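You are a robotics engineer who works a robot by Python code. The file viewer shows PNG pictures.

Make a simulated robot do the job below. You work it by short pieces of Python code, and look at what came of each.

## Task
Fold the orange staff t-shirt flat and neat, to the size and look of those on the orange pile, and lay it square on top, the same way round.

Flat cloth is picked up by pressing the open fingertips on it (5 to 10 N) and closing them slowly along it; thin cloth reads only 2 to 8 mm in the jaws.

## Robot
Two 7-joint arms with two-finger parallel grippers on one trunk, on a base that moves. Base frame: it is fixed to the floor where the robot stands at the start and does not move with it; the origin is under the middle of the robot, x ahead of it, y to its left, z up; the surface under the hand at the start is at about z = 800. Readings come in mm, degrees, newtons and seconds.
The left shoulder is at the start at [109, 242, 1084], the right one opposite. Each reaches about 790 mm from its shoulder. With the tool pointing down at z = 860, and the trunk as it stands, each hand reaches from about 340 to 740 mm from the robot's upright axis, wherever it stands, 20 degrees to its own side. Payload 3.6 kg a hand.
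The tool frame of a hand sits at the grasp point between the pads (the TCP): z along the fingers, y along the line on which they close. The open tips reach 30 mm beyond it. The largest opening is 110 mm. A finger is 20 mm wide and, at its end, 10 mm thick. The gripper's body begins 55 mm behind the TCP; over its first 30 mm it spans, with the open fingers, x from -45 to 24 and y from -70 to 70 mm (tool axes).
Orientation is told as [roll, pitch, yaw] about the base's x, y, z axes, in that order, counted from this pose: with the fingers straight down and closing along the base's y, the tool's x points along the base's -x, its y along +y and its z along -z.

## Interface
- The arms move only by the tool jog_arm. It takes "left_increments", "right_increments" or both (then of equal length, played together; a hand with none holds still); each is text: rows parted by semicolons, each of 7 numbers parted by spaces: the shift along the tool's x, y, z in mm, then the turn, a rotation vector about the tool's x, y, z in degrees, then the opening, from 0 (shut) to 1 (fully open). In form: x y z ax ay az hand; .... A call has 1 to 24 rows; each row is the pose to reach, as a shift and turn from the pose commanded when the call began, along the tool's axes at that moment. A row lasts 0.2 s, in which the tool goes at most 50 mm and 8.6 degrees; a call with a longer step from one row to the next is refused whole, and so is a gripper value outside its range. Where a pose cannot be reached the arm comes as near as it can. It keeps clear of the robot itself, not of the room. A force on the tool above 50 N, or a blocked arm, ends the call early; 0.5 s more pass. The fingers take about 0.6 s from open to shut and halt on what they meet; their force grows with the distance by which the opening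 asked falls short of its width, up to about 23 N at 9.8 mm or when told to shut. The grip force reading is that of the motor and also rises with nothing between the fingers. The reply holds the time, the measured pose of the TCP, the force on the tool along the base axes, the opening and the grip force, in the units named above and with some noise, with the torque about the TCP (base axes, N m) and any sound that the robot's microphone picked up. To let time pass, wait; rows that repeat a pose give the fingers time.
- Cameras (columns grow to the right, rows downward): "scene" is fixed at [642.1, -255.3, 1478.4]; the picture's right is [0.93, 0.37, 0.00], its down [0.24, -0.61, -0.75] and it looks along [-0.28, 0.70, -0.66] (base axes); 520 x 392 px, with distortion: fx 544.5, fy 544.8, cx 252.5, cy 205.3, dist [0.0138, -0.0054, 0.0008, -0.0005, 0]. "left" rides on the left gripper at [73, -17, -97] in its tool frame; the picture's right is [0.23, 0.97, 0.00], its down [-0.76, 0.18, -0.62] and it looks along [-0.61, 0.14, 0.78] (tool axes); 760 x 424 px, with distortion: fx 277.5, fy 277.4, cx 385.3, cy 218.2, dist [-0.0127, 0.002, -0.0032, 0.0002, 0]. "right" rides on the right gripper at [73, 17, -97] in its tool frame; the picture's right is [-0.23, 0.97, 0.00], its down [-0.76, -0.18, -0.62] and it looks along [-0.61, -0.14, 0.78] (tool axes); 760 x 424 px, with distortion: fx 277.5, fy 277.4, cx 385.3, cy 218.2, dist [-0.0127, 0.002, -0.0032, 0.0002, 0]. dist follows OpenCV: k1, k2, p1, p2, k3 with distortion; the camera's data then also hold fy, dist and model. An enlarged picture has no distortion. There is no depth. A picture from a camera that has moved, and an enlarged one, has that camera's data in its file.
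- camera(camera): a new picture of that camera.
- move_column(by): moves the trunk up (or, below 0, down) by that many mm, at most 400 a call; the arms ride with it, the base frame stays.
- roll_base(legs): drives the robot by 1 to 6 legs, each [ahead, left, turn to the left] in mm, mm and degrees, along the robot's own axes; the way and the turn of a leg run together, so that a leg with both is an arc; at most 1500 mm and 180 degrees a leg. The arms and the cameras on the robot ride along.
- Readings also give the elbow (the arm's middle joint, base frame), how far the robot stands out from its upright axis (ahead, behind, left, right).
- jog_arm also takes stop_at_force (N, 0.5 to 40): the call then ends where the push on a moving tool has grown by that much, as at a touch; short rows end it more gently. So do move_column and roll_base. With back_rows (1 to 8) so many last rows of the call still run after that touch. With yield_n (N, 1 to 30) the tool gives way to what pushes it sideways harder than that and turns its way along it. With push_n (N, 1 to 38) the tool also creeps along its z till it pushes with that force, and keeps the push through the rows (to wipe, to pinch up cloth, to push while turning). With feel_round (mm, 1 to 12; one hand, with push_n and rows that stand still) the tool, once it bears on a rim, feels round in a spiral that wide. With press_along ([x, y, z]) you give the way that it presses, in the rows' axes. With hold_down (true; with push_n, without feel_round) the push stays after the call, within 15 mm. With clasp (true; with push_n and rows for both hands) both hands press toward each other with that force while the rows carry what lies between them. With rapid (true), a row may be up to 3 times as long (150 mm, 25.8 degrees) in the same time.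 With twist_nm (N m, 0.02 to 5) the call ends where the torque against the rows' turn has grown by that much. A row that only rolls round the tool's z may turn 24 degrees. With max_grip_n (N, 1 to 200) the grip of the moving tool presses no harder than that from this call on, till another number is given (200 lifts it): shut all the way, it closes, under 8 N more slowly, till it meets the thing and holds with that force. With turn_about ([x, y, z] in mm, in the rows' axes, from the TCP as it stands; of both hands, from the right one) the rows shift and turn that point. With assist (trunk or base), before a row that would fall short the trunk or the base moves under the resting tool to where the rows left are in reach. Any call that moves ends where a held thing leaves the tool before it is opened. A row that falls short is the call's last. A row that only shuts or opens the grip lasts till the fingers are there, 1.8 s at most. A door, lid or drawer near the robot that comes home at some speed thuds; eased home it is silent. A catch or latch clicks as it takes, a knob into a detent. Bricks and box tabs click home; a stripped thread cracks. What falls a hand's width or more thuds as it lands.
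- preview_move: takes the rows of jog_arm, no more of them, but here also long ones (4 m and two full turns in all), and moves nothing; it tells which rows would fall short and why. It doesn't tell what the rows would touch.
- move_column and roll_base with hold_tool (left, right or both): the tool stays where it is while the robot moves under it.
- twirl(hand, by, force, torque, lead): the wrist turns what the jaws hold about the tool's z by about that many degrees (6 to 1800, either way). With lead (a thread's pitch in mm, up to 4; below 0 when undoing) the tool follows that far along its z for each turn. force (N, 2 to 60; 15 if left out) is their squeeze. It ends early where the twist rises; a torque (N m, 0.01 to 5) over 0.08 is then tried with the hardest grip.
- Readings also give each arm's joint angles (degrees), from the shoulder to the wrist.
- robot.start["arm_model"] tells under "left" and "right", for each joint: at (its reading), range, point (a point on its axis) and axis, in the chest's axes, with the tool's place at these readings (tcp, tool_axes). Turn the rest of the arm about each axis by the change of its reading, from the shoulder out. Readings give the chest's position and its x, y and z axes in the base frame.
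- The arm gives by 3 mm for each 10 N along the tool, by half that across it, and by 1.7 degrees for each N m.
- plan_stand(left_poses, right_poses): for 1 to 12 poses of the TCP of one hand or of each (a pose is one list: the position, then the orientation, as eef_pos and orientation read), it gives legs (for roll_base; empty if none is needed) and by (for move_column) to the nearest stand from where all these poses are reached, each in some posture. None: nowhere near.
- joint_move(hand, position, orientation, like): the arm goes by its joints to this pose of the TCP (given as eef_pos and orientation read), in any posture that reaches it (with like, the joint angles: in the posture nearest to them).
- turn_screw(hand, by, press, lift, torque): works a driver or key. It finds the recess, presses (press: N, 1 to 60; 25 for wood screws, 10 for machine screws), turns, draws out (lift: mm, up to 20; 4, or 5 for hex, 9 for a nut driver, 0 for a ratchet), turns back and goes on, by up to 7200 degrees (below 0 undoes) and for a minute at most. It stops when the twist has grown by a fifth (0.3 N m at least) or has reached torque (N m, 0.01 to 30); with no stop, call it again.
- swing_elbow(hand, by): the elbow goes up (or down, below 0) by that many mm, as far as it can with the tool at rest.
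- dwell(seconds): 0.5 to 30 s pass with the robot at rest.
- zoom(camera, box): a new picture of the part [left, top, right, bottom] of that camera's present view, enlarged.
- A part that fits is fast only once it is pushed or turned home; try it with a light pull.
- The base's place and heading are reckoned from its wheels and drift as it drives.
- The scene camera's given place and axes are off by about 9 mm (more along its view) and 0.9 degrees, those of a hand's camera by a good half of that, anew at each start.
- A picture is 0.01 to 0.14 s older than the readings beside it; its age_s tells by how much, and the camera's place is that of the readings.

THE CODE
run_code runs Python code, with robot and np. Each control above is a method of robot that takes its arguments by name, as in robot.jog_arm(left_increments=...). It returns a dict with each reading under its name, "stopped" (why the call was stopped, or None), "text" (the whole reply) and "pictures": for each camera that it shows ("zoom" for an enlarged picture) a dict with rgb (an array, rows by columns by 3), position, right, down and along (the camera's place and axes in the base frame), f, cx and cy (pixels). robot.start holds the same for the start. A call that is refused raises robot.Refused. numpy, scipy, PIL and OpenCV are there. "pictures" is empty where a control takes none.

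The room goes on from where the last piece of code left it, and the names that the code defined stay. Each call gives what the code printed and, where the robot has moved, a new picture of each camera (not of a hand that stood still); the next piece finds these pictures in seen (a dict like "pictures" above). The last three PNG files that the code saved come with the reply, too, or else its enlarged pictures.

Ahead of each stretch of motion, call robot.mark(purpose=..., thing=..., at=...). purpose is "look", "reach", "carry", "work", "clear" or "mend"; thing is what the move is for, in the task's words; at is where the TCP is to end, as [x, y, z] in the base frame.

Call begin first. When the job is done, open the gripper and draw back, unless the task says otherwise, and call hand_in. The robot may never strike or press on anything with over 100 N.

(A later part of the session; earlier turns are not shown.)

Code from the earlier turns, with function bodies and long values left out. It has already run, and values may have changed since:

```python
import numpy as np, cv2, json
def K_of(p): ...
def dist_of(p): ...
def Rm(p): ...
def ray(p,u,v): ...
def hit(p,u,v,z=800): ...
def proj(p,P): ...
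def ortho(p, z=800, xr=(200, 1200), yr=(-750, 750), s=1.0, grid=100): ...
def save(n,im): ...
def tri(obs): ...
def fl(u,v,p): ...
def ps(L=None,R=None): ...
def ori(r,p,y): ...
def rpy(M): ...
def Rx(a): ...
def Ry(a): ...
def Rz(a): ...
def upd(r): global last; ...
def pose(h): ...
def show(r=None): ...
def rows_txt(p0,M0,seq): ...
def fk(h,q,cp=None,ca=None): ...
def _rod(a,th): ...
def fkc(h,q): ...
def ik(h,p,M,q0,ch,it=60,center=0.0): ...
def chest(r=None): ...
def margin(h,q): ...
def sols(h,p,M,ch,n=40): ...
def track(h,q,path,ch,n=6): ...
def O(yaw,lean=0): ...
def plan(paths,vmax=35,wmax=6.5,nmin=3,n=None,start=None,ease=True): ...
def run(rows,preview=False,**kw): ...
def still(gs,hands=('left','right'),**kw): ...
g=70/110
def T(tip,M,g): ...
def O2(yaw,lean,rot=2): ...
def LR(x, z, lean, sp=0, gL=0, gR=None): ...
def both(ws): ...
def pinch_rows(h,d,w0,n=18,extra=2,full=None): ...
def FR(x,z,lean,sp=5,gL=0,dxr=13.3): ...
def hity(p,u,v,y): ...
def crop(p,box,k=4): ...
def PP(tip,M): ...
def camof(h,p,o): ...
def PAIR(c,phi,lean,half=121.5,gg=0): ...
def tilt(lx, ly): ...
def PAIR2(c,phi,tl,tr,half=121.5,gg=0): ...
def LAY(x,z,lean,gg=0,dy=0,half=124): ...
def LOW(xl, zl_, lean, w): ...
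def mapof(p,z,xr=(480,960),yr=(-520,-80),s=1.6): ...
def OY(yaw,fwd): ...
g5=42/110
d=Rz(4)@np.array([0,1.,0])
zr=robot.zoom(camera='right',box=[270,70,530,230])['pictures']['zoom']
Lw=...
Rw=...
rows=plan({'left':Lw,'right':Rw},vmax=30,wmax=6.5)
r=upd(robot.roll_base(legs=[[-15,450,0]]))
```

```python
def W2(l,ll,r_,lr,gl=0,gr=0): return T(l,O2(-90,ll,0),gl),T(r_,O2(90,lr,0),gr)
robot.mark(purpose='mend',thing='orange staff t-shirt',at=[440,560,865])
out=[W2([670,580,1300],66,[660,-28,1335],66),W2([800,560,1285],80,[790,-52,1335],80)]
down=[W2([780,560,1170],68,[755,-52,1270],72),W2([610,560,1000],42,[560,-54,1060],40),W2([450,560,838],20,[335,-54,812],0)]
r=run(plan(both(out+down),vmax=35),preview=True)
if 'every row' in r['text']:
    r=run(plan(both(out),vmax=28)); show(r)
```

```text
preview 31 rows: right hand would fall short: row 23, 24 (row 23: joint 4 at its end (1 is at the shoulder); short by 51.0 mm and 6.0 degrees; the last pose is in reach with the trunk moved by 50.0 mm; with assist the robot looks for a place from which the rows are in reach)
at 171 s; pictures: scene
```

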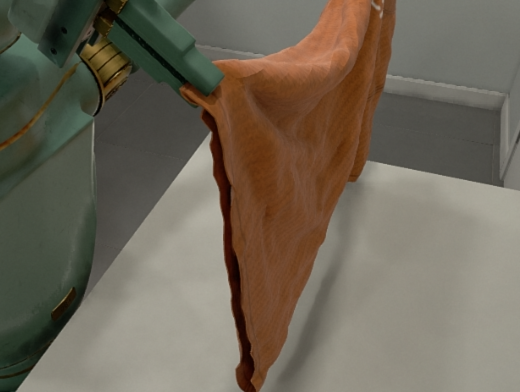

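```python
down=[W2([785,560,1170],68,[765,-52,1270],72),W2([625,560,1000],42,[580,-54,1055],40),W2([475,560,838],20,[362,-54,812],-6)]
r=run(plan(both(out+down),vmax=35),preview=True)
if 'every row' in r['text']:
    r=run(plan(both(out),vmax=28)); show(r)
    if not r['stopped']:
        r=run(plan(both(down),vmax=32)); show(r)
```

```text
preview 31 rows: every row is in reach
t 173.7 stopped None base [0.6, 145.3, 0.2] chest [91.1, 145.3, 1089.2]
  left [769.7, 557.7, 1290.6] [79.9, 0.4, -90.1] F [-2.4, -1.5, -0.9] w 3.4 gf 22.8 q [122.3, 43.8, -70.7, 56.4, 79.2, -52.8, -61.4] el [339.1, 583.2, 1168.9]
  right [760.1, -54.5, 1339.5] [-79.9, 0.0, 90.0] F [-0.4, 0.0, -1.0] w 3.4 gf 18.5 q [118.7, 19.0, -51.6, 61.0, 55.9, -78.6, -35.4] el [398.0, -176.9, 1177.0]
t 179.4 stopped None base [0.7, 145.3, 0.2] chest [91.0, 145.2, 1088.9]
  left [466.0, 557.4, 866.0] [20.1, -0.2, -89.7] F [-0.4, -0.2, 0.1] w 3.4 gf 22.9 q [95.8, 88.1, -89.1, 122.8, 96.0, -79.7, -28.9] el [149.1, 698.1, 1078.8]
  right [365.8, -52.6, 842.0] [5.8, -0.2, 89.7] F [0.2, 0.6, -0.2] w 3.2 gf 17.7 q [84.6, 53.9, -80.2, 135.3, 121.8, -116.1, 29.4] el [306.1, -332.0, 1018.8]
at 180 s; pictures: scene, right, left
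```

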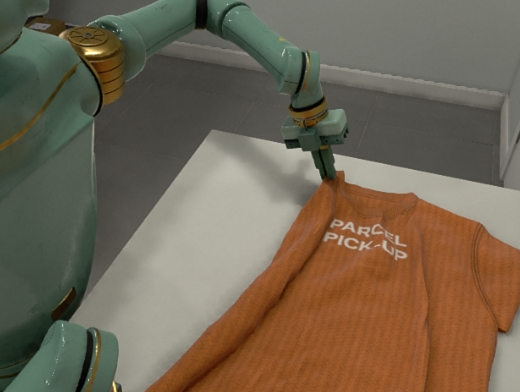

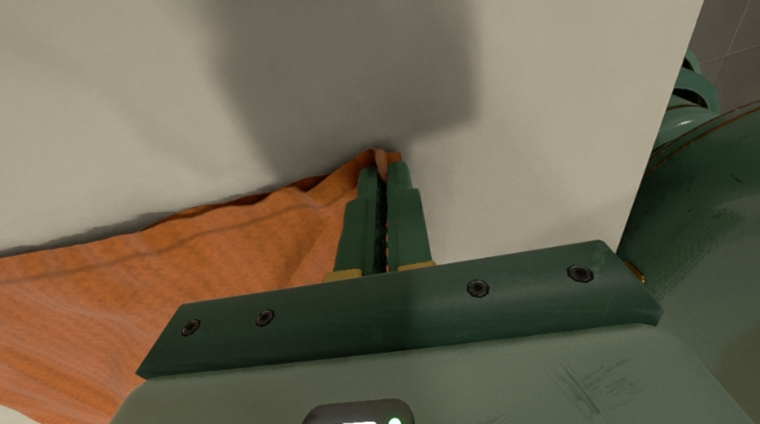

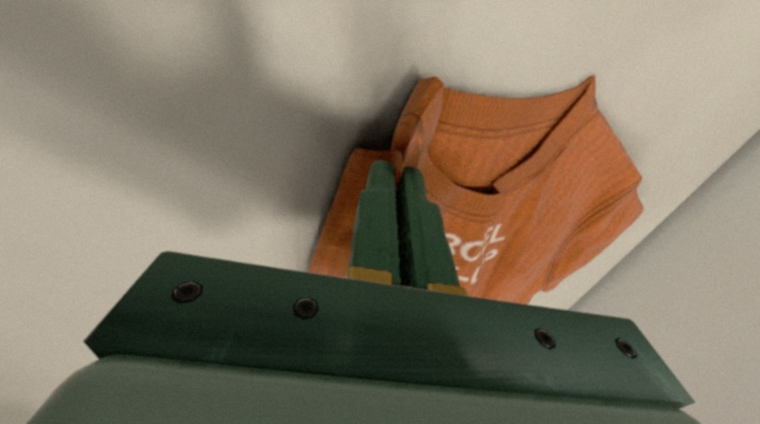

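```python
robot.mark(purpose='mend',thing='orange staff t-shirt',at=[480,-55,915])
rows=plan({'right':[T([361,-53,815],O2(90,-6,0),0.14),T([360,-53,826],O2(90,-6,0),0.35),T([372,-53,862],O2(90,-5,0),0.5),T([480,-55,890],O2(90,0,0),g)]},vmax=20,ease=False)
rows['right']=[(*T([362,-53,813],O2(90,-6,0),0)[:2],0.15)]+rows['right']
r=run(rows,preview=True)
if 'every row' in r['text']:
    r=run(rows); show(r)
    pr_=robot.camera(camera='right')['pictures']['right']; sc=robot.camera(camera='scene')['pictures']['scene']
    save('o1.png',ortho(pr_,z=803,xr=(300,920),yr=(-180,200),s=1.6,grid=50))
    save('o_scene.png',ortho(sc,z=803,xr=(300,860),yr=(0,720),s=1.5,grid=50))
```

```text
preview 10 rows: every row is in reach
t 182.6 stopped None base [0.7, 145.3, 0.2] chest [91.5, 145.0, 1088.0]
  left [465.8, 557.0, 865.7] [20.1, -0.2, -89.7] F [-0.5, -0.2, -0.2] w 3.4 gf 22.7 q [95.9, 88.2, -89.0, 123.0, 96.0, -79.8, -28.8] el [148.8, 698.0, 1078.0]
  right [480.2, -53.9, 919.4] [0.1, 0.1, 90.4] F [-0.3, 0.0, -0.1] w 70.4 gf 0.0 q [96.9, 46.7, -75.7, 114.8, 132.7, -124.8, 20.7] el [344.1, -304.2, 1060.0]
at 183 s; pictures: scene, right, o1.png, o_scene.png
```

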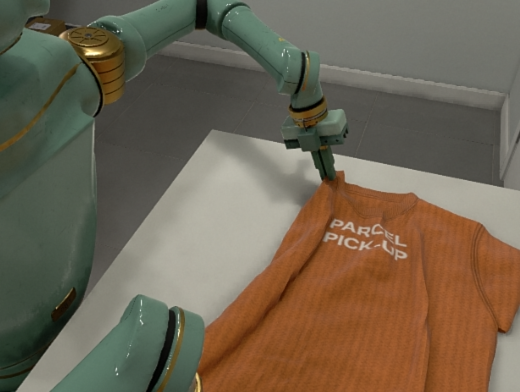

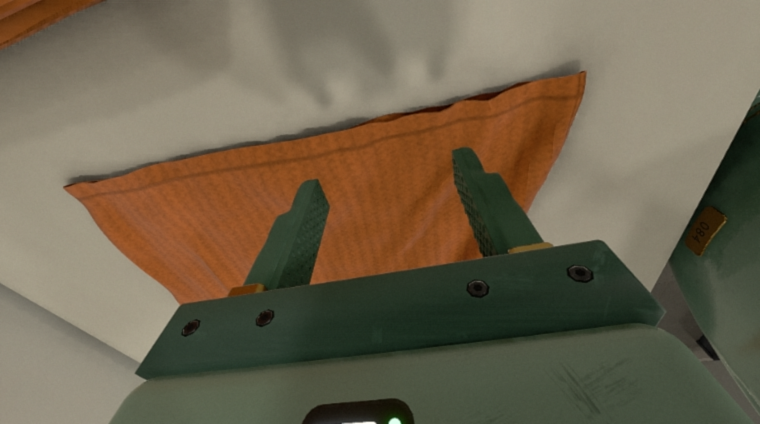

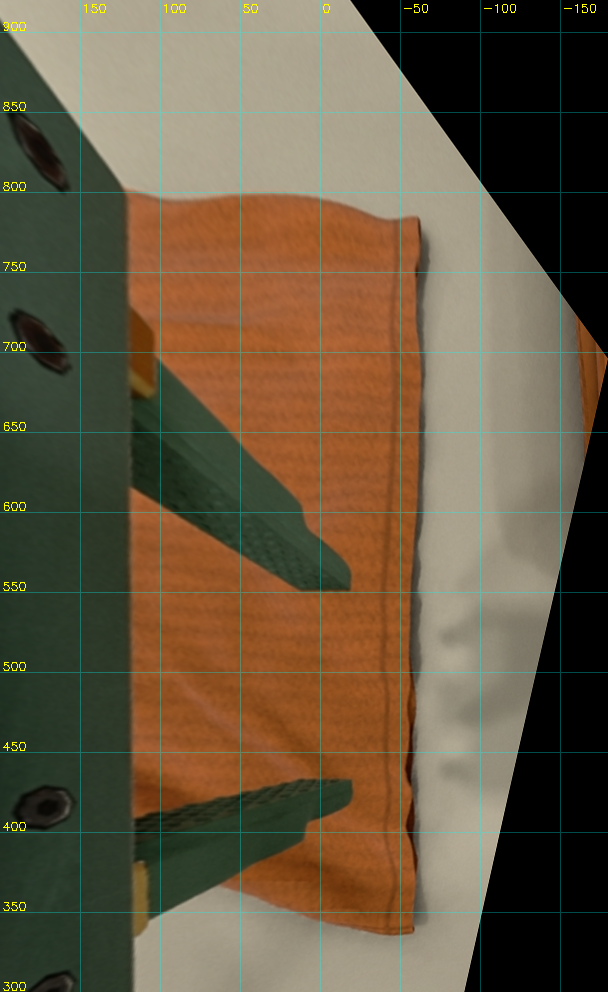

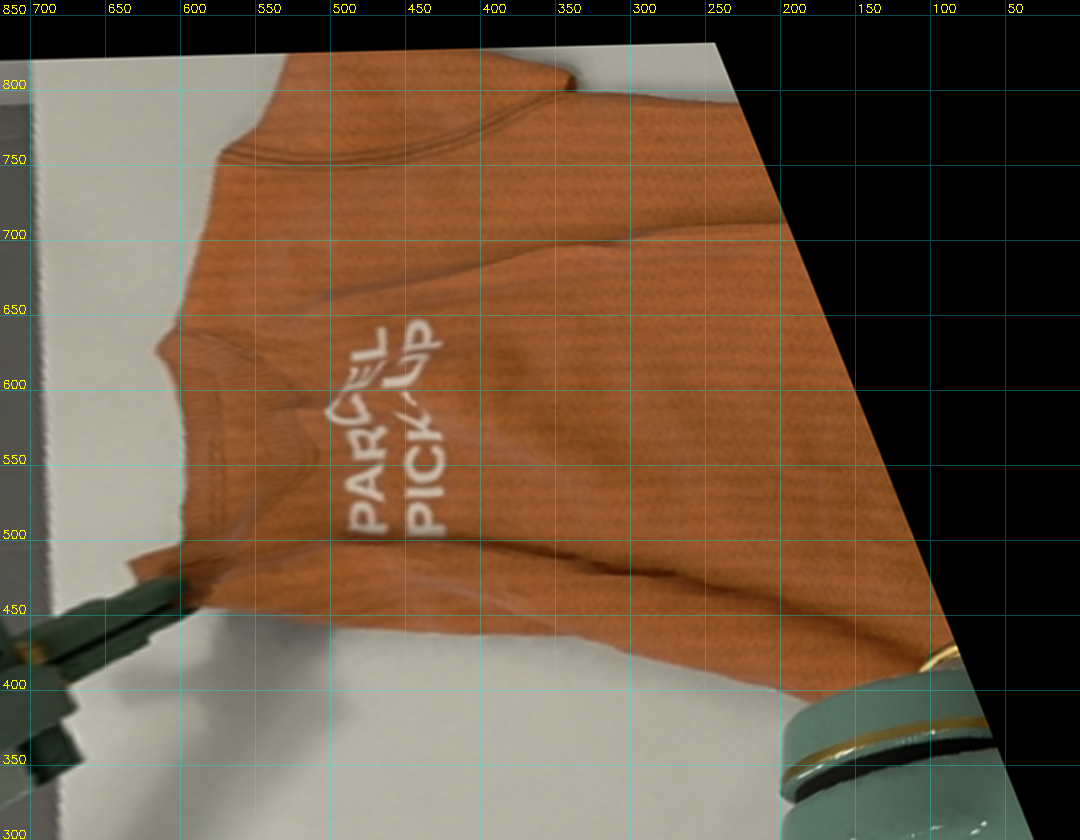

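```python
robot.mark(purpose='mend',thing='orange staff t-shirt',at=[449,-39,832])
rows=plan({'right':[([449,-39,843],O2(90,0,0),g)]},vmax=22)
r=run(rows); r=still([g]*6,hands=('right',),push_n=7); show(r)
r=still(list(np.linspace(g,0,11)[1:])+[0,0],hands=('right',),push_n=7,max_grip_n=22); show(r)
if r['right_grip_force']<12:
    r=still([0,0,0],hands=('right',),max_grip_n=20); show(r)
zr=robot.zoom(camera='right',box=[270,80,570,250])['pictures']['zoom']; save('z1.png',zr['rgb'][::-1,::-1])
```

```text
t 185.9 stopped None base [0.7, 145.3, 0.2] chest [90.6, 145.0, 1089.0]
  left [465.4, 557.1, 866.0] [20.1, -0.2, -89.7] F [-0.6, -0.2, -0.2] w 3.4 gf 22.4 q [95.8, 88.2, -89.1, 122.9, 95.9, -79.6, -28.9] el [149.1, 698.1, 1079.1]
  right [448.9, -39.1, 831.0] [0.1, 0.1, 89.9] F [-0.8, -0.6, 6.4] w 70.6 gf 0.2 q [81.9, 46.2, -75.9, 120.3, 115.1, -117.8, 21.3] el [330.9, -302.0, 1001.0]
t 193.7 stopped None base [0.7, 145.3, 0.2] chest [90.6, 145.0, 1088.9]
  left [465.3, 557.1, 866.1] [20.1, -0.2, -89.7] F [-0.7, -0.4, 0.1] w 3.4 gf 22.8 q [95.8, 88.2, -89.1, 122.9, 95.9, -79.6, -28.9] el [149.1, 698.1, 1079.1]
  right [448.7, -38.7, 830.9] [-0.2, -0.1, 90.0] F [-1.4, -0.9, 9.3] w 8.3 gf 2.9 q [81.8, 46.3, -75.8, 120.6, 114.7, -117.4, 21.1] el [329.9, -302.9, 999.8]
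t 194.4 stopped None base [0.7, 145.3, 0.2] chest [90.7, 145.1, 1088.9]
  left [465.3, 557.2, 865.9] [20.1, -0.2, -89.7] F [-0.6, -0.3, 0.2] w 3.4 gf 23.2 q [95.8, 88.2, -89.1, 122.9, 95.9, -79.6, -28.9] el [149.1, 698.1, 1079.1]
  right [448.6, -38.7, 831.0] [0.0, 0.1, 90.0] F [0.1, -0.2, 8.9] w 4.1 gf 22.6 q [82.0, 46.2, -76.0, 120.5, 115.0, -117.7, 21.2] el [331.0, -302.0, 1001.2]
at 195 s; pictures: scene, right, z1.png
```

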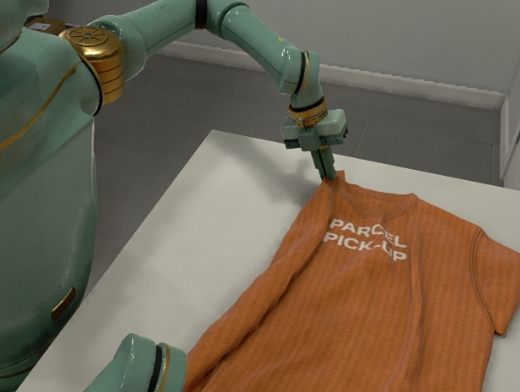

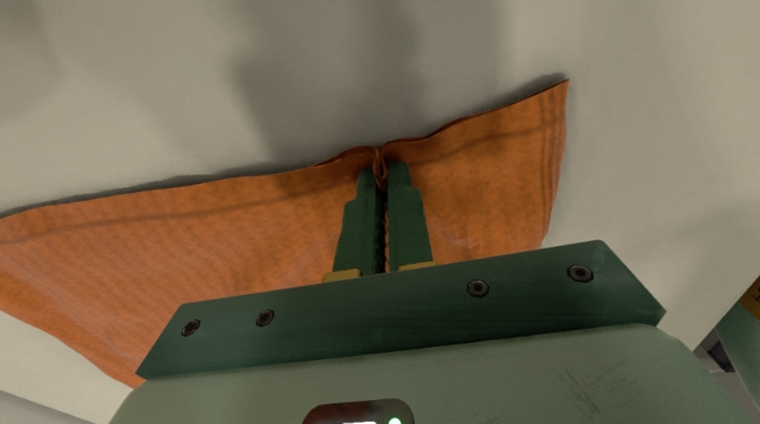

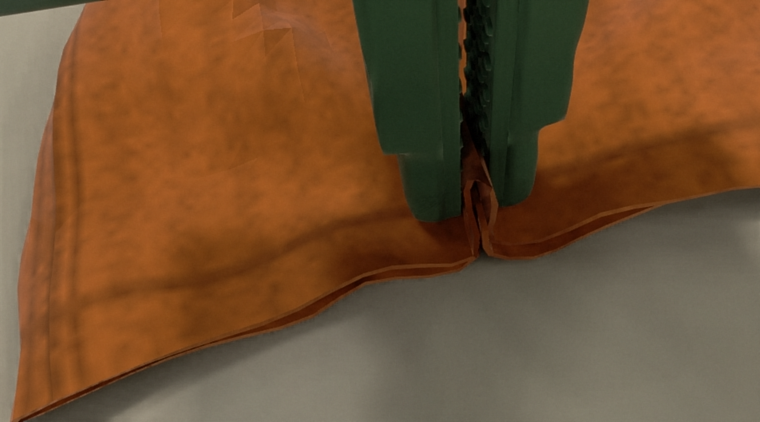

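```python
robot.mark(purpose='mend',thing='orange staff t-shirt',at=[600,572,1090])
ws=[W2([480,558,850],20,[455,-40,822],2),W2([530,566,930],21,[525,-48,920],10),W2([620,572,1062],24,[620,-54,1062],24)]
rows=plan(both(ws),vmax=25)
r=run(rows,preview=True)
if 'every row' in r['text']:
    r=run(rows); show(r)
    zl=robot.zoom(camera='left',box=[250,0,500,280])['pictures']['zoom']; zr=robot.zoom(camera='right',box=[290,30,500,280])['pictures']['zoom']
    save('z1.png',np.hstack([zr['rgb'][::-1,::-1],zl['rgb'][::-1,::-1]]))
```

```text
preview 15 rows: every row is in reach
t 198.0 stopped None base [0.6, 145.3, 0.2] chest [91.4, 144.9, 1088.5]
  left [608.2, 572.0, 1089.9] [24.0, 0.1, -90.4] F [-0.7, -1.1, -0.4] w 3.4 gf 23.3 q [121.2, 60.7, -80.5, 81.4, 123.3, -113.2, -32.9] el [278.8, 644.9, 1139.9]
  right [607.9, -55.4, 1085.8] [-23.9, 0.0, 90.0] F [-0.1, 0.6, -0.6] w 4.0 gf 23.1 q [110.8, 36.1, -66.1, 92.5, 123.1, -130.1, 8.8] el [375.1, -259.1, 1125.0]
at 200 s; pictures: scene, right, left, z1.png
```

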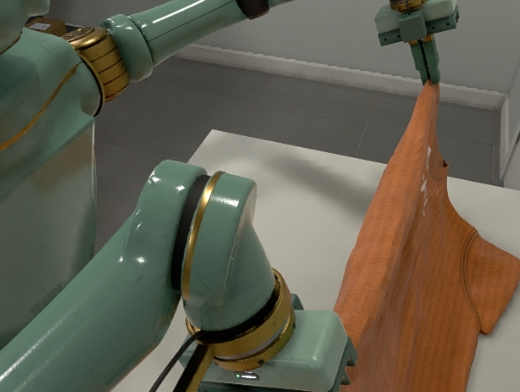

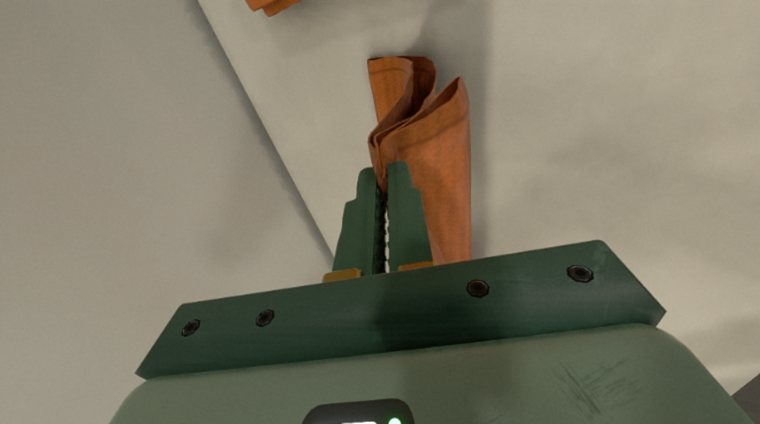

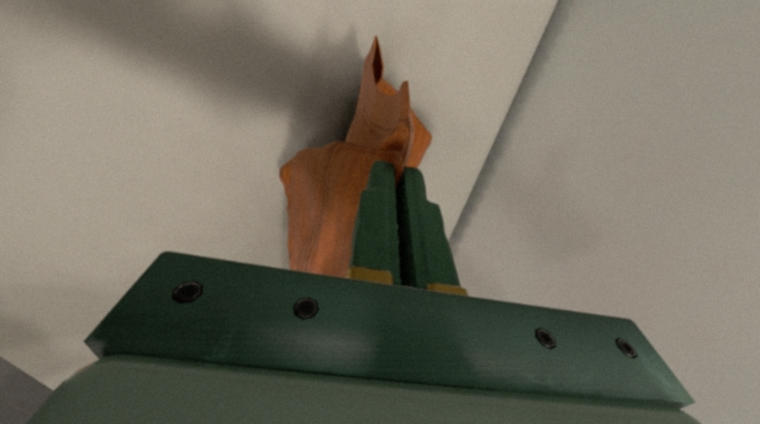

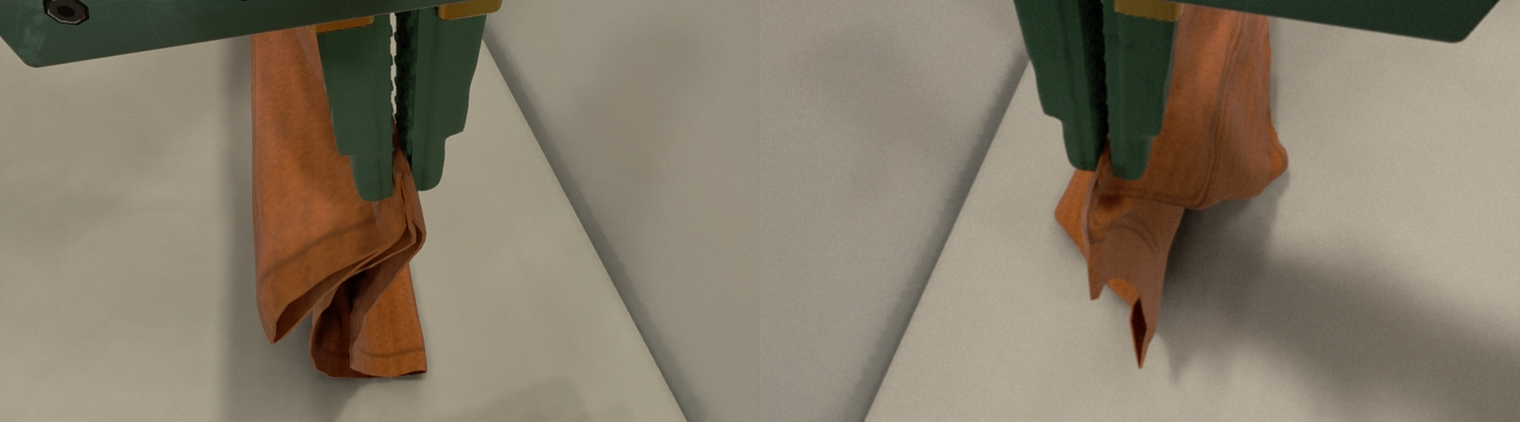

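```python
robot.mark(purpose='mend',thing='orange staff t-shirt',at=[368,575,840])
def NA(x,z,ll,lr,gg=0): return W2([x,575,z],ll,[x+13,-59,z],lr,gg,gg)
ws=[NA(612,1070,25,25),NA(595,1045,25,25),NA(500,945,26,26),NA(480,902,26,26)]
ws2=[NA(420,852,24,18),NA(374,811,20,8)]
r=run(plan(both(ws+ws2),vmax=20),preview=True)
if 'every row' in r['text']:
    r=run(plan(both(ws+ws2),vmax=19)); show(r)
    zr=robot.zoom(camera='right',box=[200,80,500,250])['pictures']['zoom']; save('z1.png',zr['rgb'][::-1,::-1])
```

```text
preview 21 rows: every row is in reach
t 204.6 stopped None base [0.7, 145.3, 0.2] chest [90.7, 145.0, 1089.8]
  left [364.0, 573.1, 839.4] [20.0, -0.3, -89.9] F [0.2, -0.7, 2.0] w 3.4 gf 23.3 q [99.7, 107.4, -102.0, 137.2, 87.2, -71.6, -35.2] el [43.0, 692.8, 1085.0]
  right [382.8, -58.0, 840.7] [-8.0, -0.3, 89.9] F [0.4, 0.4, 0.1] w 4.0 gf 22.9 q [79.5, 56.2, -76.9, 141.1, 106.0, -115.7, 30.6] el [291.1, -339.8, 1007.9]
at 206 s; pictures: scene, right, left, z1.png
```

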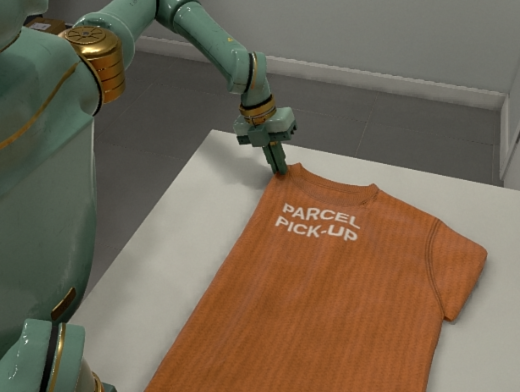

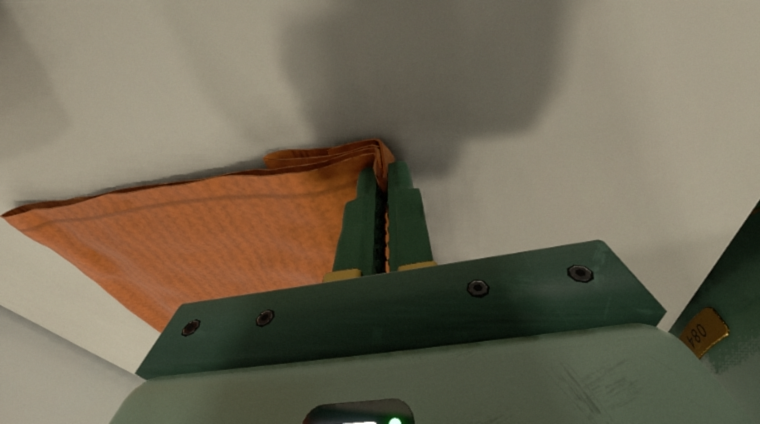

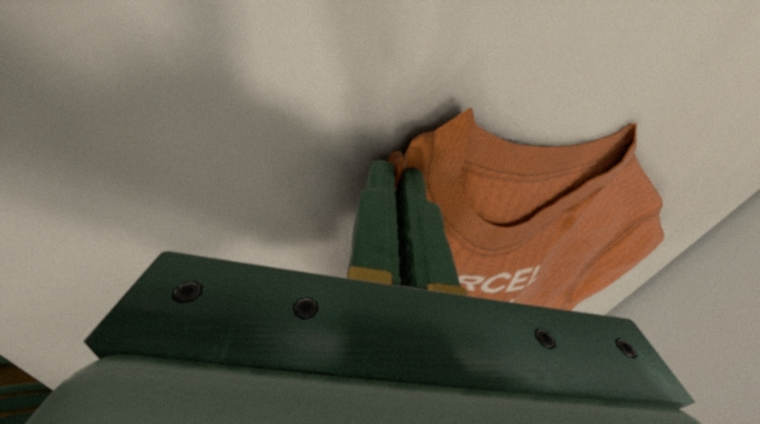

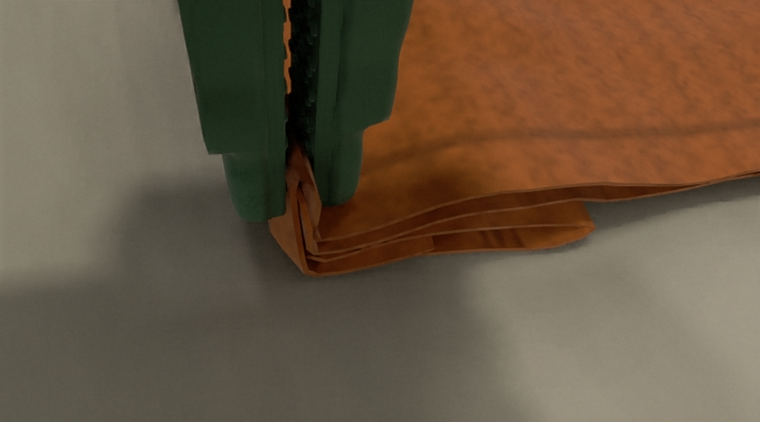

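```python
print('far tip',hit(seen['left'],635,124,803).round(),'far hem',hit(seen['right'],2,216,803).round())
robot.mark(purpose='mend',thing='orange staff t-shirt',at=[606,568,915])
ws=[NA(370,815,17,6,0.15),NA(358,821,10,-1,0.42),NA(356,850,4,-4,0.5)]
rows=plan(both(ws),vmax=10,ease=False); st={h:rows[h][-1] for h in rows}
rows2=plan({'left':[T([400,574,885],O2(-90,0,0),0.6),T([606,568,885],O2(-90,0,0),g)],'right':[T([412,-57,885],O2(90,0,0),0.6),T([606,-48,885],O2(90,0,0),g)]},vmax=35,start=st)
rows={h:rows[h]+rows2[h] for h in rows}
r=run(rows,preview=True)
if 'every row' in r['text']:
    r=run(rows); show(r)
    pc={c_:robot.camera(camera=c_)['pictures'][c_] for c_ in('scene','left','right')}
    save('o_scene.png',ortho(pc['scene'],z=806,xr=(280,860),yr=(0,720),s=1.5,grid=50))
    save('o_h.png',np.hstack([ortho(pc['left'],z=805,xr=(300,860),yr=(250,680),s=1.5,grid=50),ortho(pc['right'],z=804,xr=(300,860),yr=(-180,250),s=1.5,grid=50)]))
```

```text
far tip [567. 617. 803.] far hem [732. -65. 803.]
preview 15 rows: every row is in reach
t 210.6 stopped None base [0.6, 145.3, 0.2] chest [91.2, 144.9, 1089.3]
  left [606.0, 568.6, 914.7] [0.0, 0.2, -90.0] F [0.0, 0.2, -0.3] w 69.5 gf 0.0 q [100.9, 52.8, -79.8, 68.9, 125.1, -118.5, -34.2] el [322.1, 618.1, 1077.1]
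  right [605.9, -48.2, 915.3] [0.1, 0.3, 89.9] F [-0.1, 0.2, 0.1] w 68.9 gf 0.1 q [94.7, 30.5, -70.1, 79.5, 125.5, -129.7, 3.2] el [390.1, -232.1, 1047.0]
at 211 s; pictures: scene, right, left, o_scene.png, o_h.png
```

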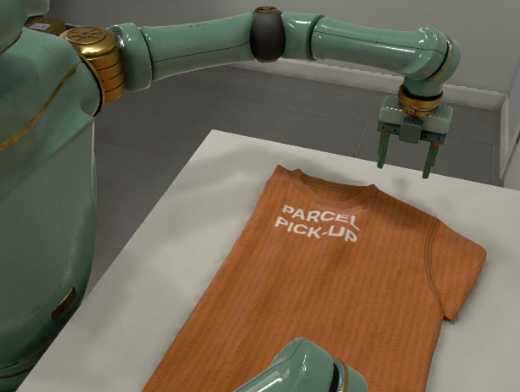

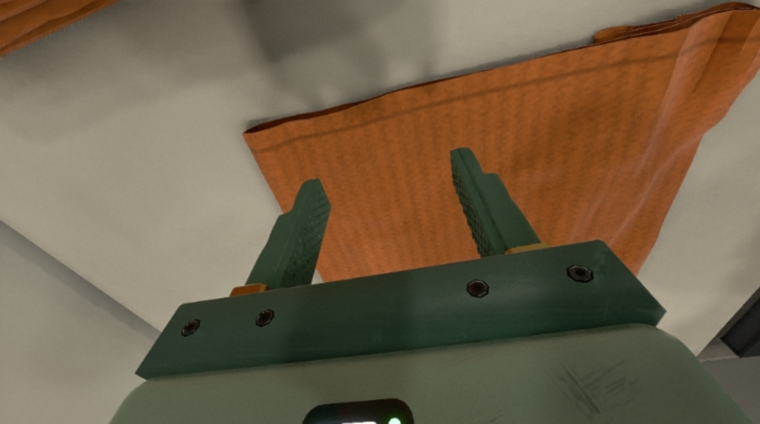

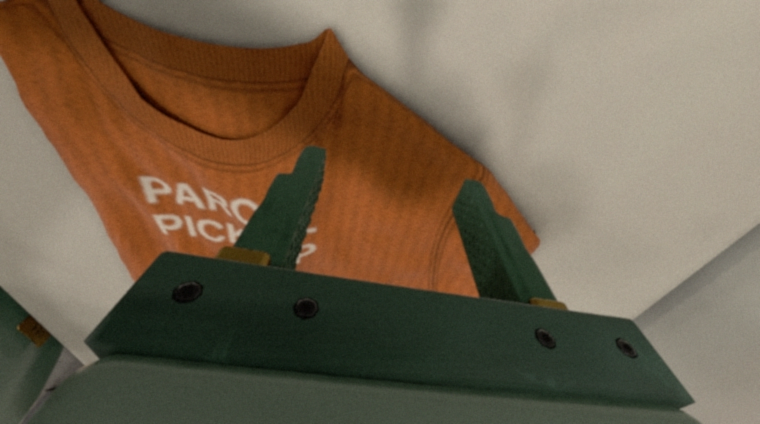

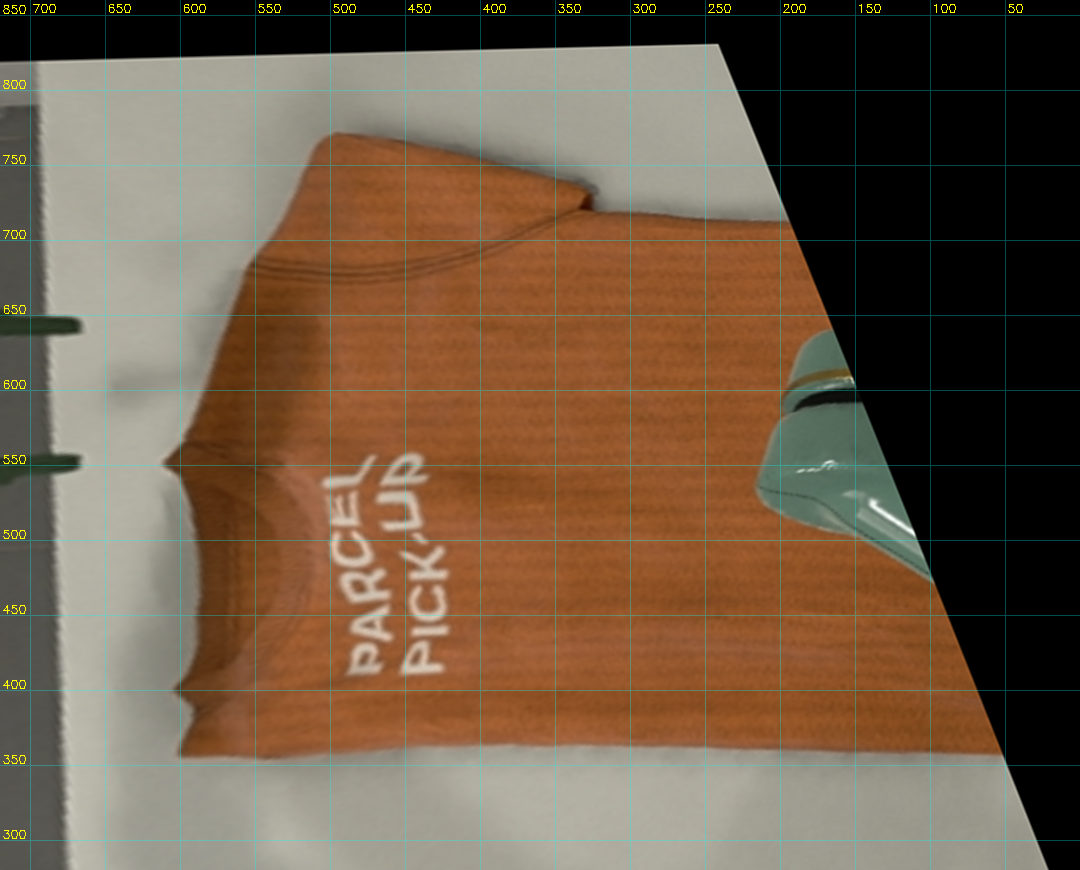

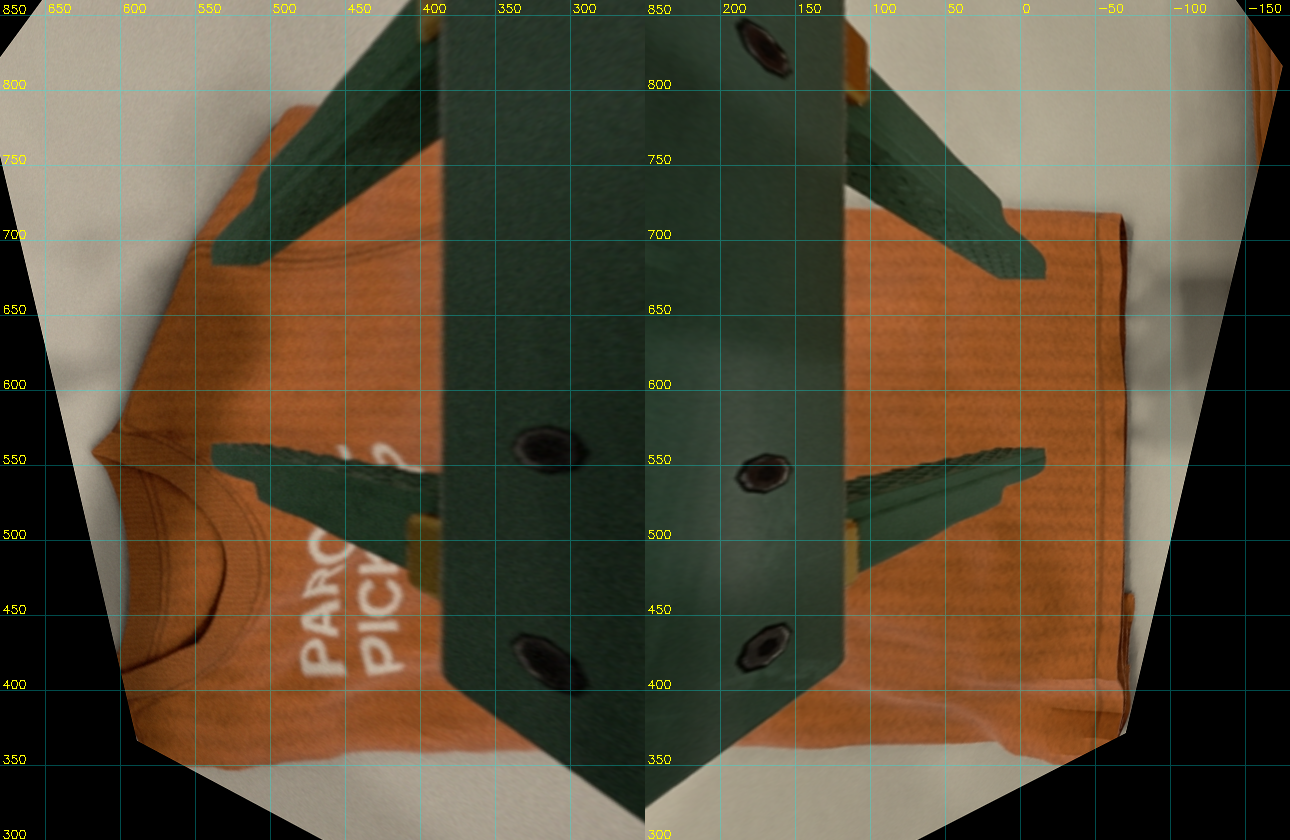

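```python
robot.mark(purpose='mend',thing='orange staff t-shirt',at=[583,558,831])
rows=plan({'left':[([614,558,843],O2(-90,0,0),g)],'right':[([614,-52,843],O2(90,0,0),g)]},vmax=22)
r=run(rows); r=still([g]*6,push_n=7); show(r)
r=run({h:pinch_rows(h,[-1,0,0],69,n=14) for h in('left','right')},push_n=7,max_grip_n=22); show(r)
weak=tuple(h for h in('left','right') if r[h+'_grip_force']<9)
if weak: r=still([0,0,0],hands=weak,max_grip_n=20); show(r)
zr=robot.zoom(camera='right',box=[270,80,570,250])['pictures']['zoom']; zl=robot.zoom(camera='left',box=[240,80,540,250])['pictures']['zoom']
save('z1.png',np.hstack([zr['rgb'][::-1,::-1],zl['rgb'][::-1,::-1]]))
```

```text
t 213.6 stopped None base [0.7, 145.3, 0.2] chest [90.2, 144.9, 1089.5]
  left [613.9, 558.1, 830.1] [0.3, -0.3, -89.9] F [1.0, 1.1, 6.7] w 69.5 gf 0.1 q [91.7, 49.9, -80.2, 65.7, 115.6, -104.4, -41.8] el [328.0, 606.9, 1040.9]
  right [614.5, -52.0, 830.8] [-0.2, -0.3, 90.0] F [1.0, 0.4, 7.2] w 68.8 gf 0.1 q [83.7, 28.8, -67.0, 75.6, 110.0, -119.6, -7.5] el [380.9, -223.9, 995.1]
t 221.8 stopped None base [0.7, 145.3, 0.2] chest [90.2, 144.8, 1089.3]
  left [583.3, 557.7, 830.3] [0.2, -0.1, -90.0] F [1.9, -0.2, 7.0] w 7.9 gf 3.5 q [90.6, 56.2, -80.4, 76.8, 115.7, -104.1, -37.1] el [303.0, 630.0, 1041.9]
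  right [583.7, -51.5, 830.9] [-0.7, -0.1, 90.3] F [1.6, 0.7, 7.1] w 6.5 gf 3.9 q [82.6, 33.5, -68.5, 86.2, 111.6, -119.7, -1.6] el [369.0, -246.0, 993.0]
t 222.6 stopped None base [0.6, 145.3, 0.2] chest [90.2, 144.8, 1089.3]
  left [583.1, 557.8, 830.3] [0.1, -0.4, -90.0] F [1.6, -0.2, 6.2] w 4.1 gf 23.1 q [90.5, 56.3, -80.3, 76.6, 116.0, -104.1, -37.4] el [303.0, 630.0, 1041.9]
  right [583.5, -51.5, 830.9] [-0.6, 0.0, 90.3] F [1.5, 0.3, 6.5] w 4.3 gf 23.4 q [82.7, 33.4, -68.6, 86.1, 111.7, -119.9, -1.5] el [369.0, -246.0, 993.0]
at 223 s; pictures: scene, right, left, z1.png
```

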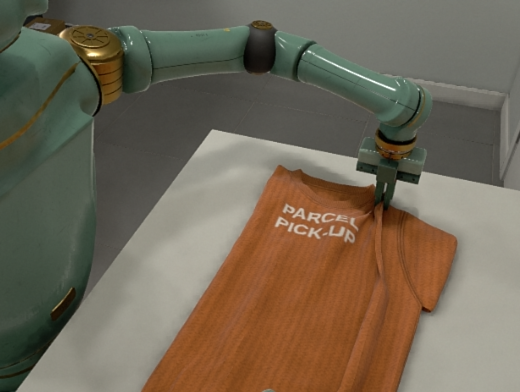

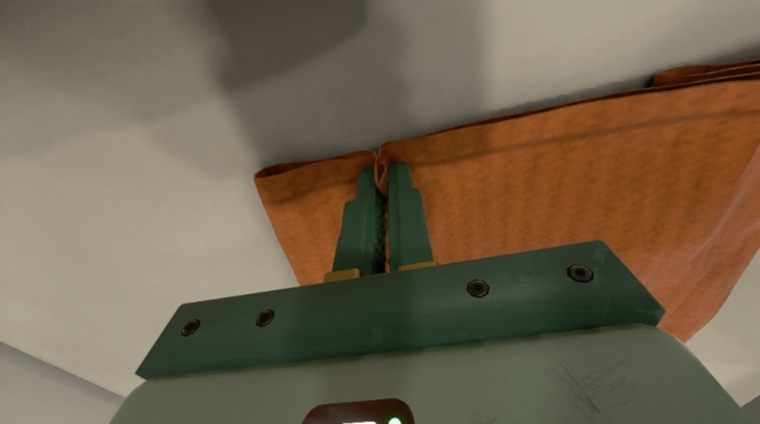

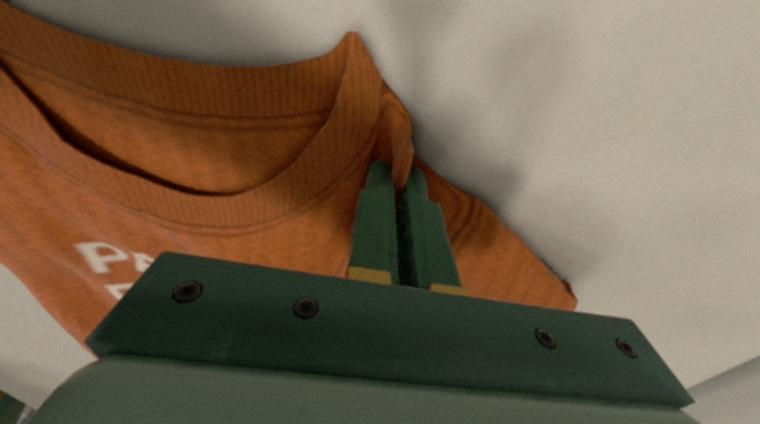

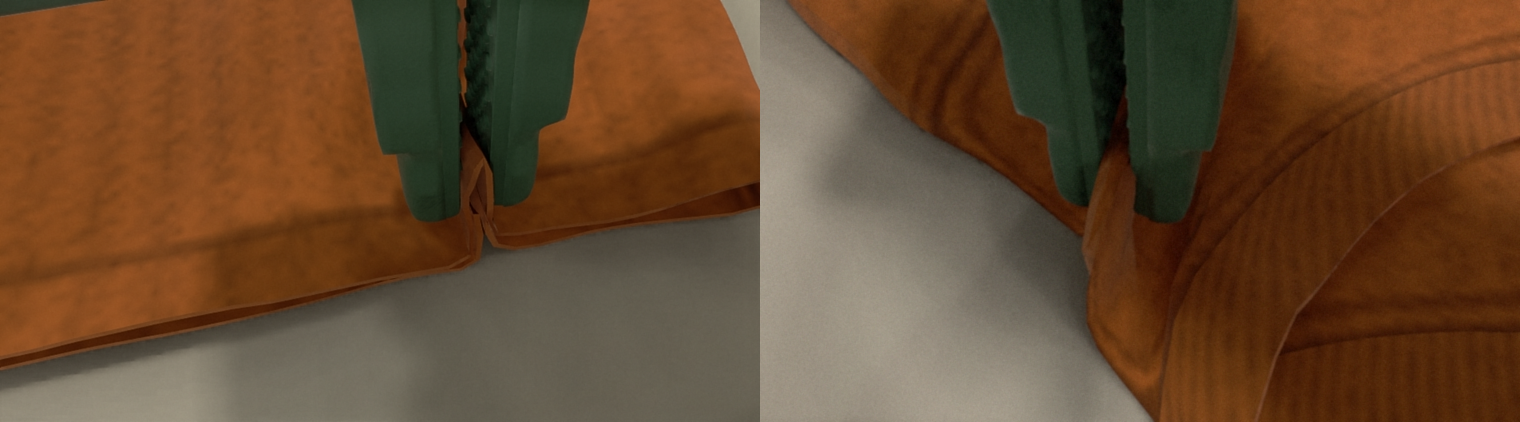

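```python
def FB(x,z,lean,sp=7,gg=0): return W2([x,557.8+sp,z],lean,[x,-51.5-sp,z],lean,gg,gg)
robot.mark(purpose='mend',thing='orange staff t-shirt',at=[425,565,1020])
rows=plan(both([FB(581,816,0,1),FB(542,860,-2,4),FB(422,990,-2,7)]),vmax=22)
r=run(plan(both([FB(581,816,0,1),FB(422,990,-2,7),FB(385,1040,5,7)]),vmax=22),preview=True)
r=run(rows,preview=True)
if 'every row' in r['text']:
    r=run(rows); show(r)
    zs=robot.zoom(camera='scene',box=[190,110,390,310])['pictures']['zoom']; save('z1.png',cv2.resize(zs['rgb'],None,fx=2,fy=2,interpolation=cv2.INTER_CUBIC))
    zr=robot.zoom(camera='right',box=[300,50,500,200])['pictures']['zoom']; zl=robot.zoom(camera='left',box=[300,20,520,280])['pictures']['zoom']
    save('z2.png',np.hstack([zr['rgb'][::-1,::-1],zl['rgb'][::-1,::-1]]))
```

```text
preview 17 rows: left hand would fall short: row 17 (row 17: joint 1, 5 at its end (1 is at the shoulder); short by 6.0 mm and 0.0 degrees; another posture of the arm reaches the last pose; with assist the robot looks for a place from which the rows are in reach)
preview 14 rows: every row is in reach
t 225.8 stopped None base [0.7, 145.3, 0.2] chest [91.0, 145.0, 1089.1]
  left [422.4, 563.7, 1016.5] [-2.2, 0.4, -89.8] F [0.0, -0.6, -0.6] w 4.1 gf 23.0 q [119.3, 80.2, -83.2, 112.0, 158.7, -143.9, 1.3] el [188.1, 689.1, 1109.0]
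  right [423.5, -58.5, 1018.4] [2.4, -0.4, 89.8] F [0.0, 1.2, -0.3] w 4.1 gf 23.1 q [115.6, 50.4, -78.2, 121.2, 156.9, -130.6, 31.8] el [325.1, -319.1, 1133.3]
at 226 s; pictures: scene, right, left, z1.png, z2.png
```

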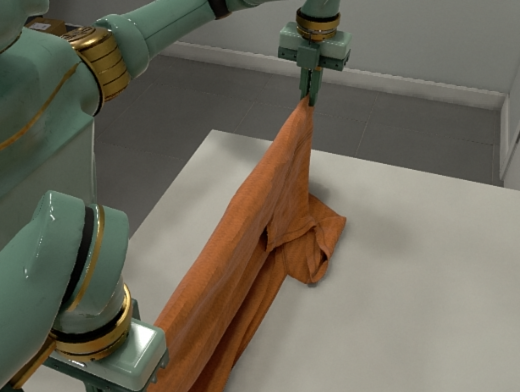

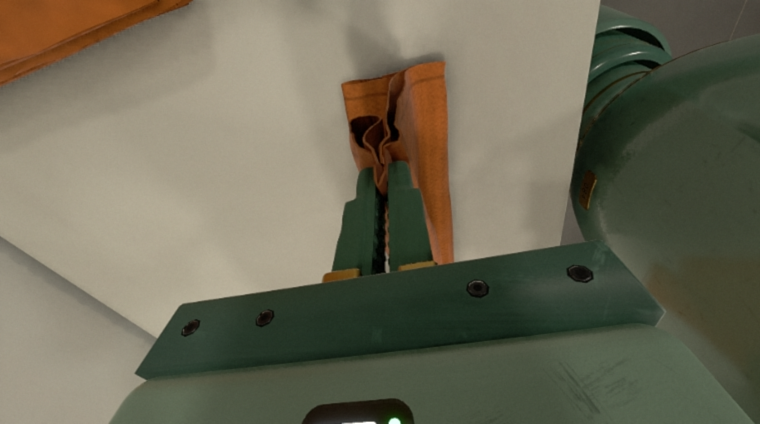

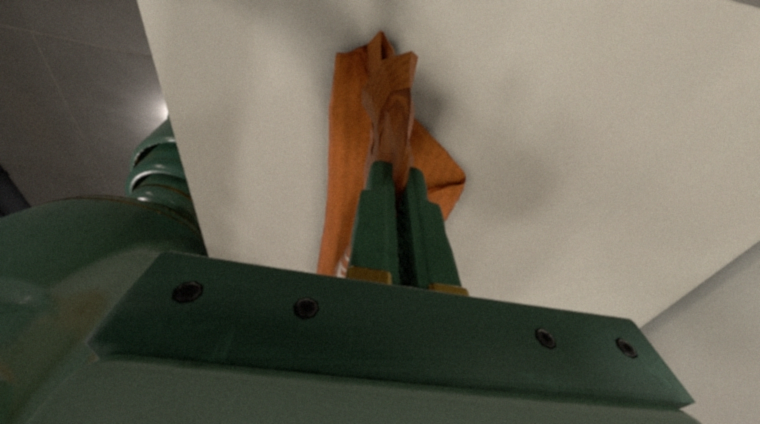

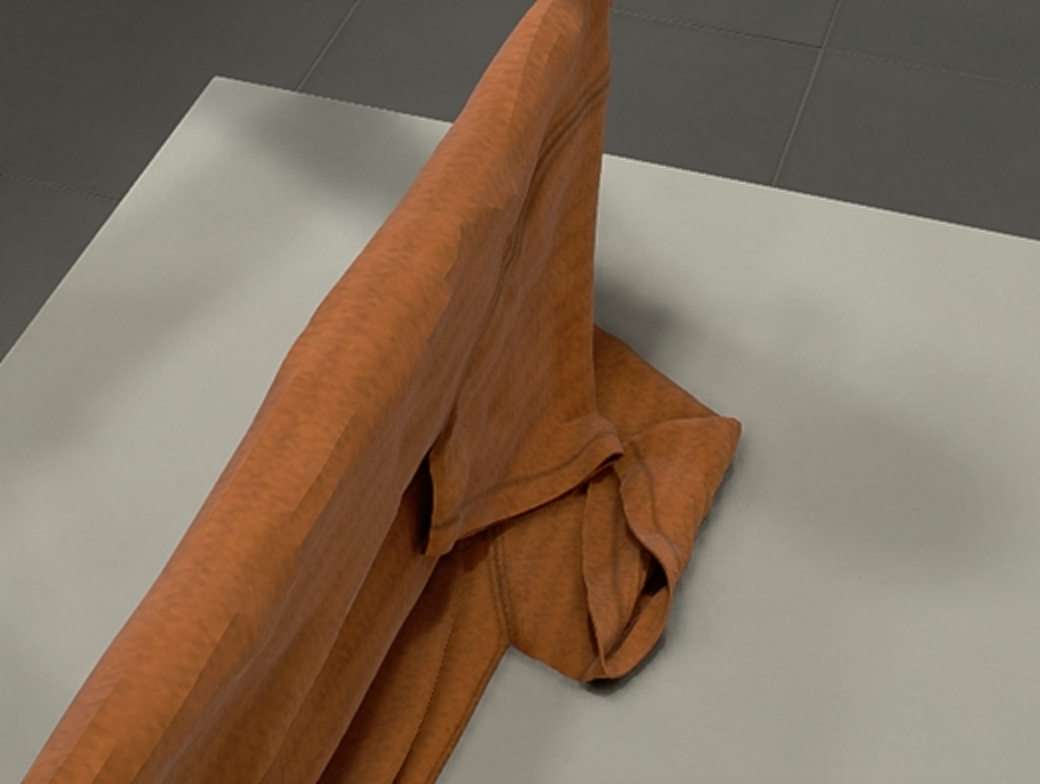

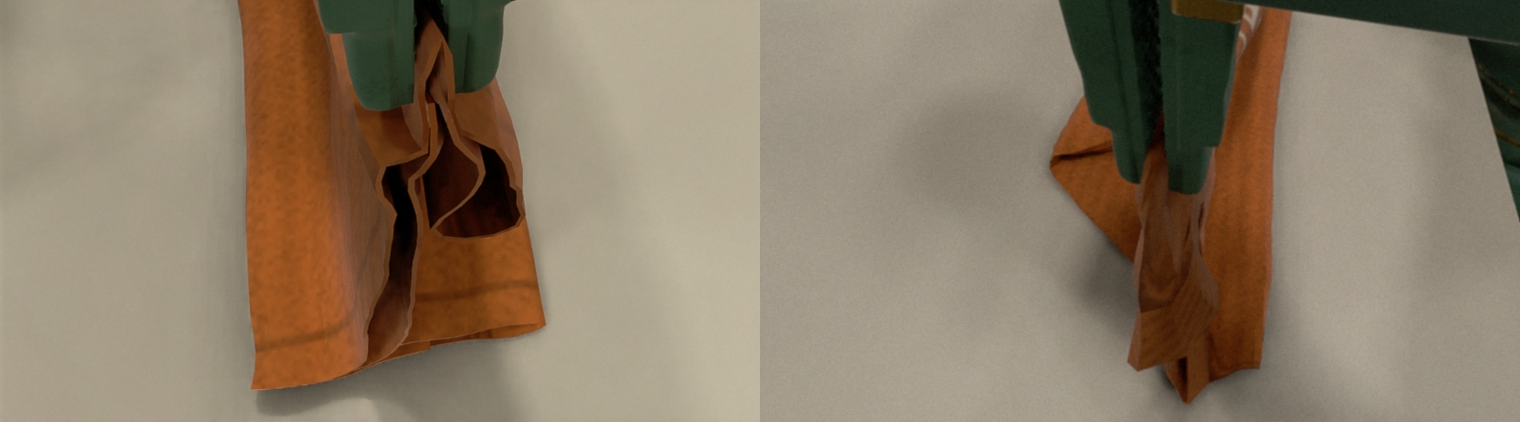

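```python
rows=plan(both([FB(398,1030,3,8)]),vmax=14)
r=run(rows,preview=True)
if 'every row' in r['text']:
    r=run(rows); show(r)
    zs=robot.zoom(camera='scene',box=[170,100,370,300])['pictures']['zoom']; save('z1.png',cv2.resize(zs['rgb'],None,fx=2,fy=2,interpolation=cv2.INTER_CUBIC))
    zr=robot.zoom(camera='right',box=[300,50,500,200])['pictures']['zoom']; zl=robot.zoom(camera='left',box=[300,20,520,280])['pictures']['zoom']
    save('z2.png',np.hstack([zr['rgb'][::-1,::-1],zl['rgb'][::-1,::-1]]))
```

```text
preview 6 rows: every row is in reach
t 228.0 stopped None base [0.7, 145.3, 0.2] chest [90.9, 145.1, 1089.2]
  left [396.6, 566.0, 1059.5] [3.1, -0.3, -90.1] F [-0.1, -1.0, -0.9] w 4.1 gf 23.0 q [148.7, 83.9, -104.3, 115.9, 164.8, -145.7, 3.0] el [159.0, 694.0, 1121.9]
  right [396.8, -58.7, 1059.6] [-3.0, 0.2, 89.8] F [0.0, 1.4, -0.6] w 4.1 gf 22.8 q [124.8, 51.8, -77.9, 126.1, 162.1, -130.9, 36.3] el [309.0, -323.9, 1165.0]
at 229 s; pictures: scene, right, left, z1.png, z2.png
```

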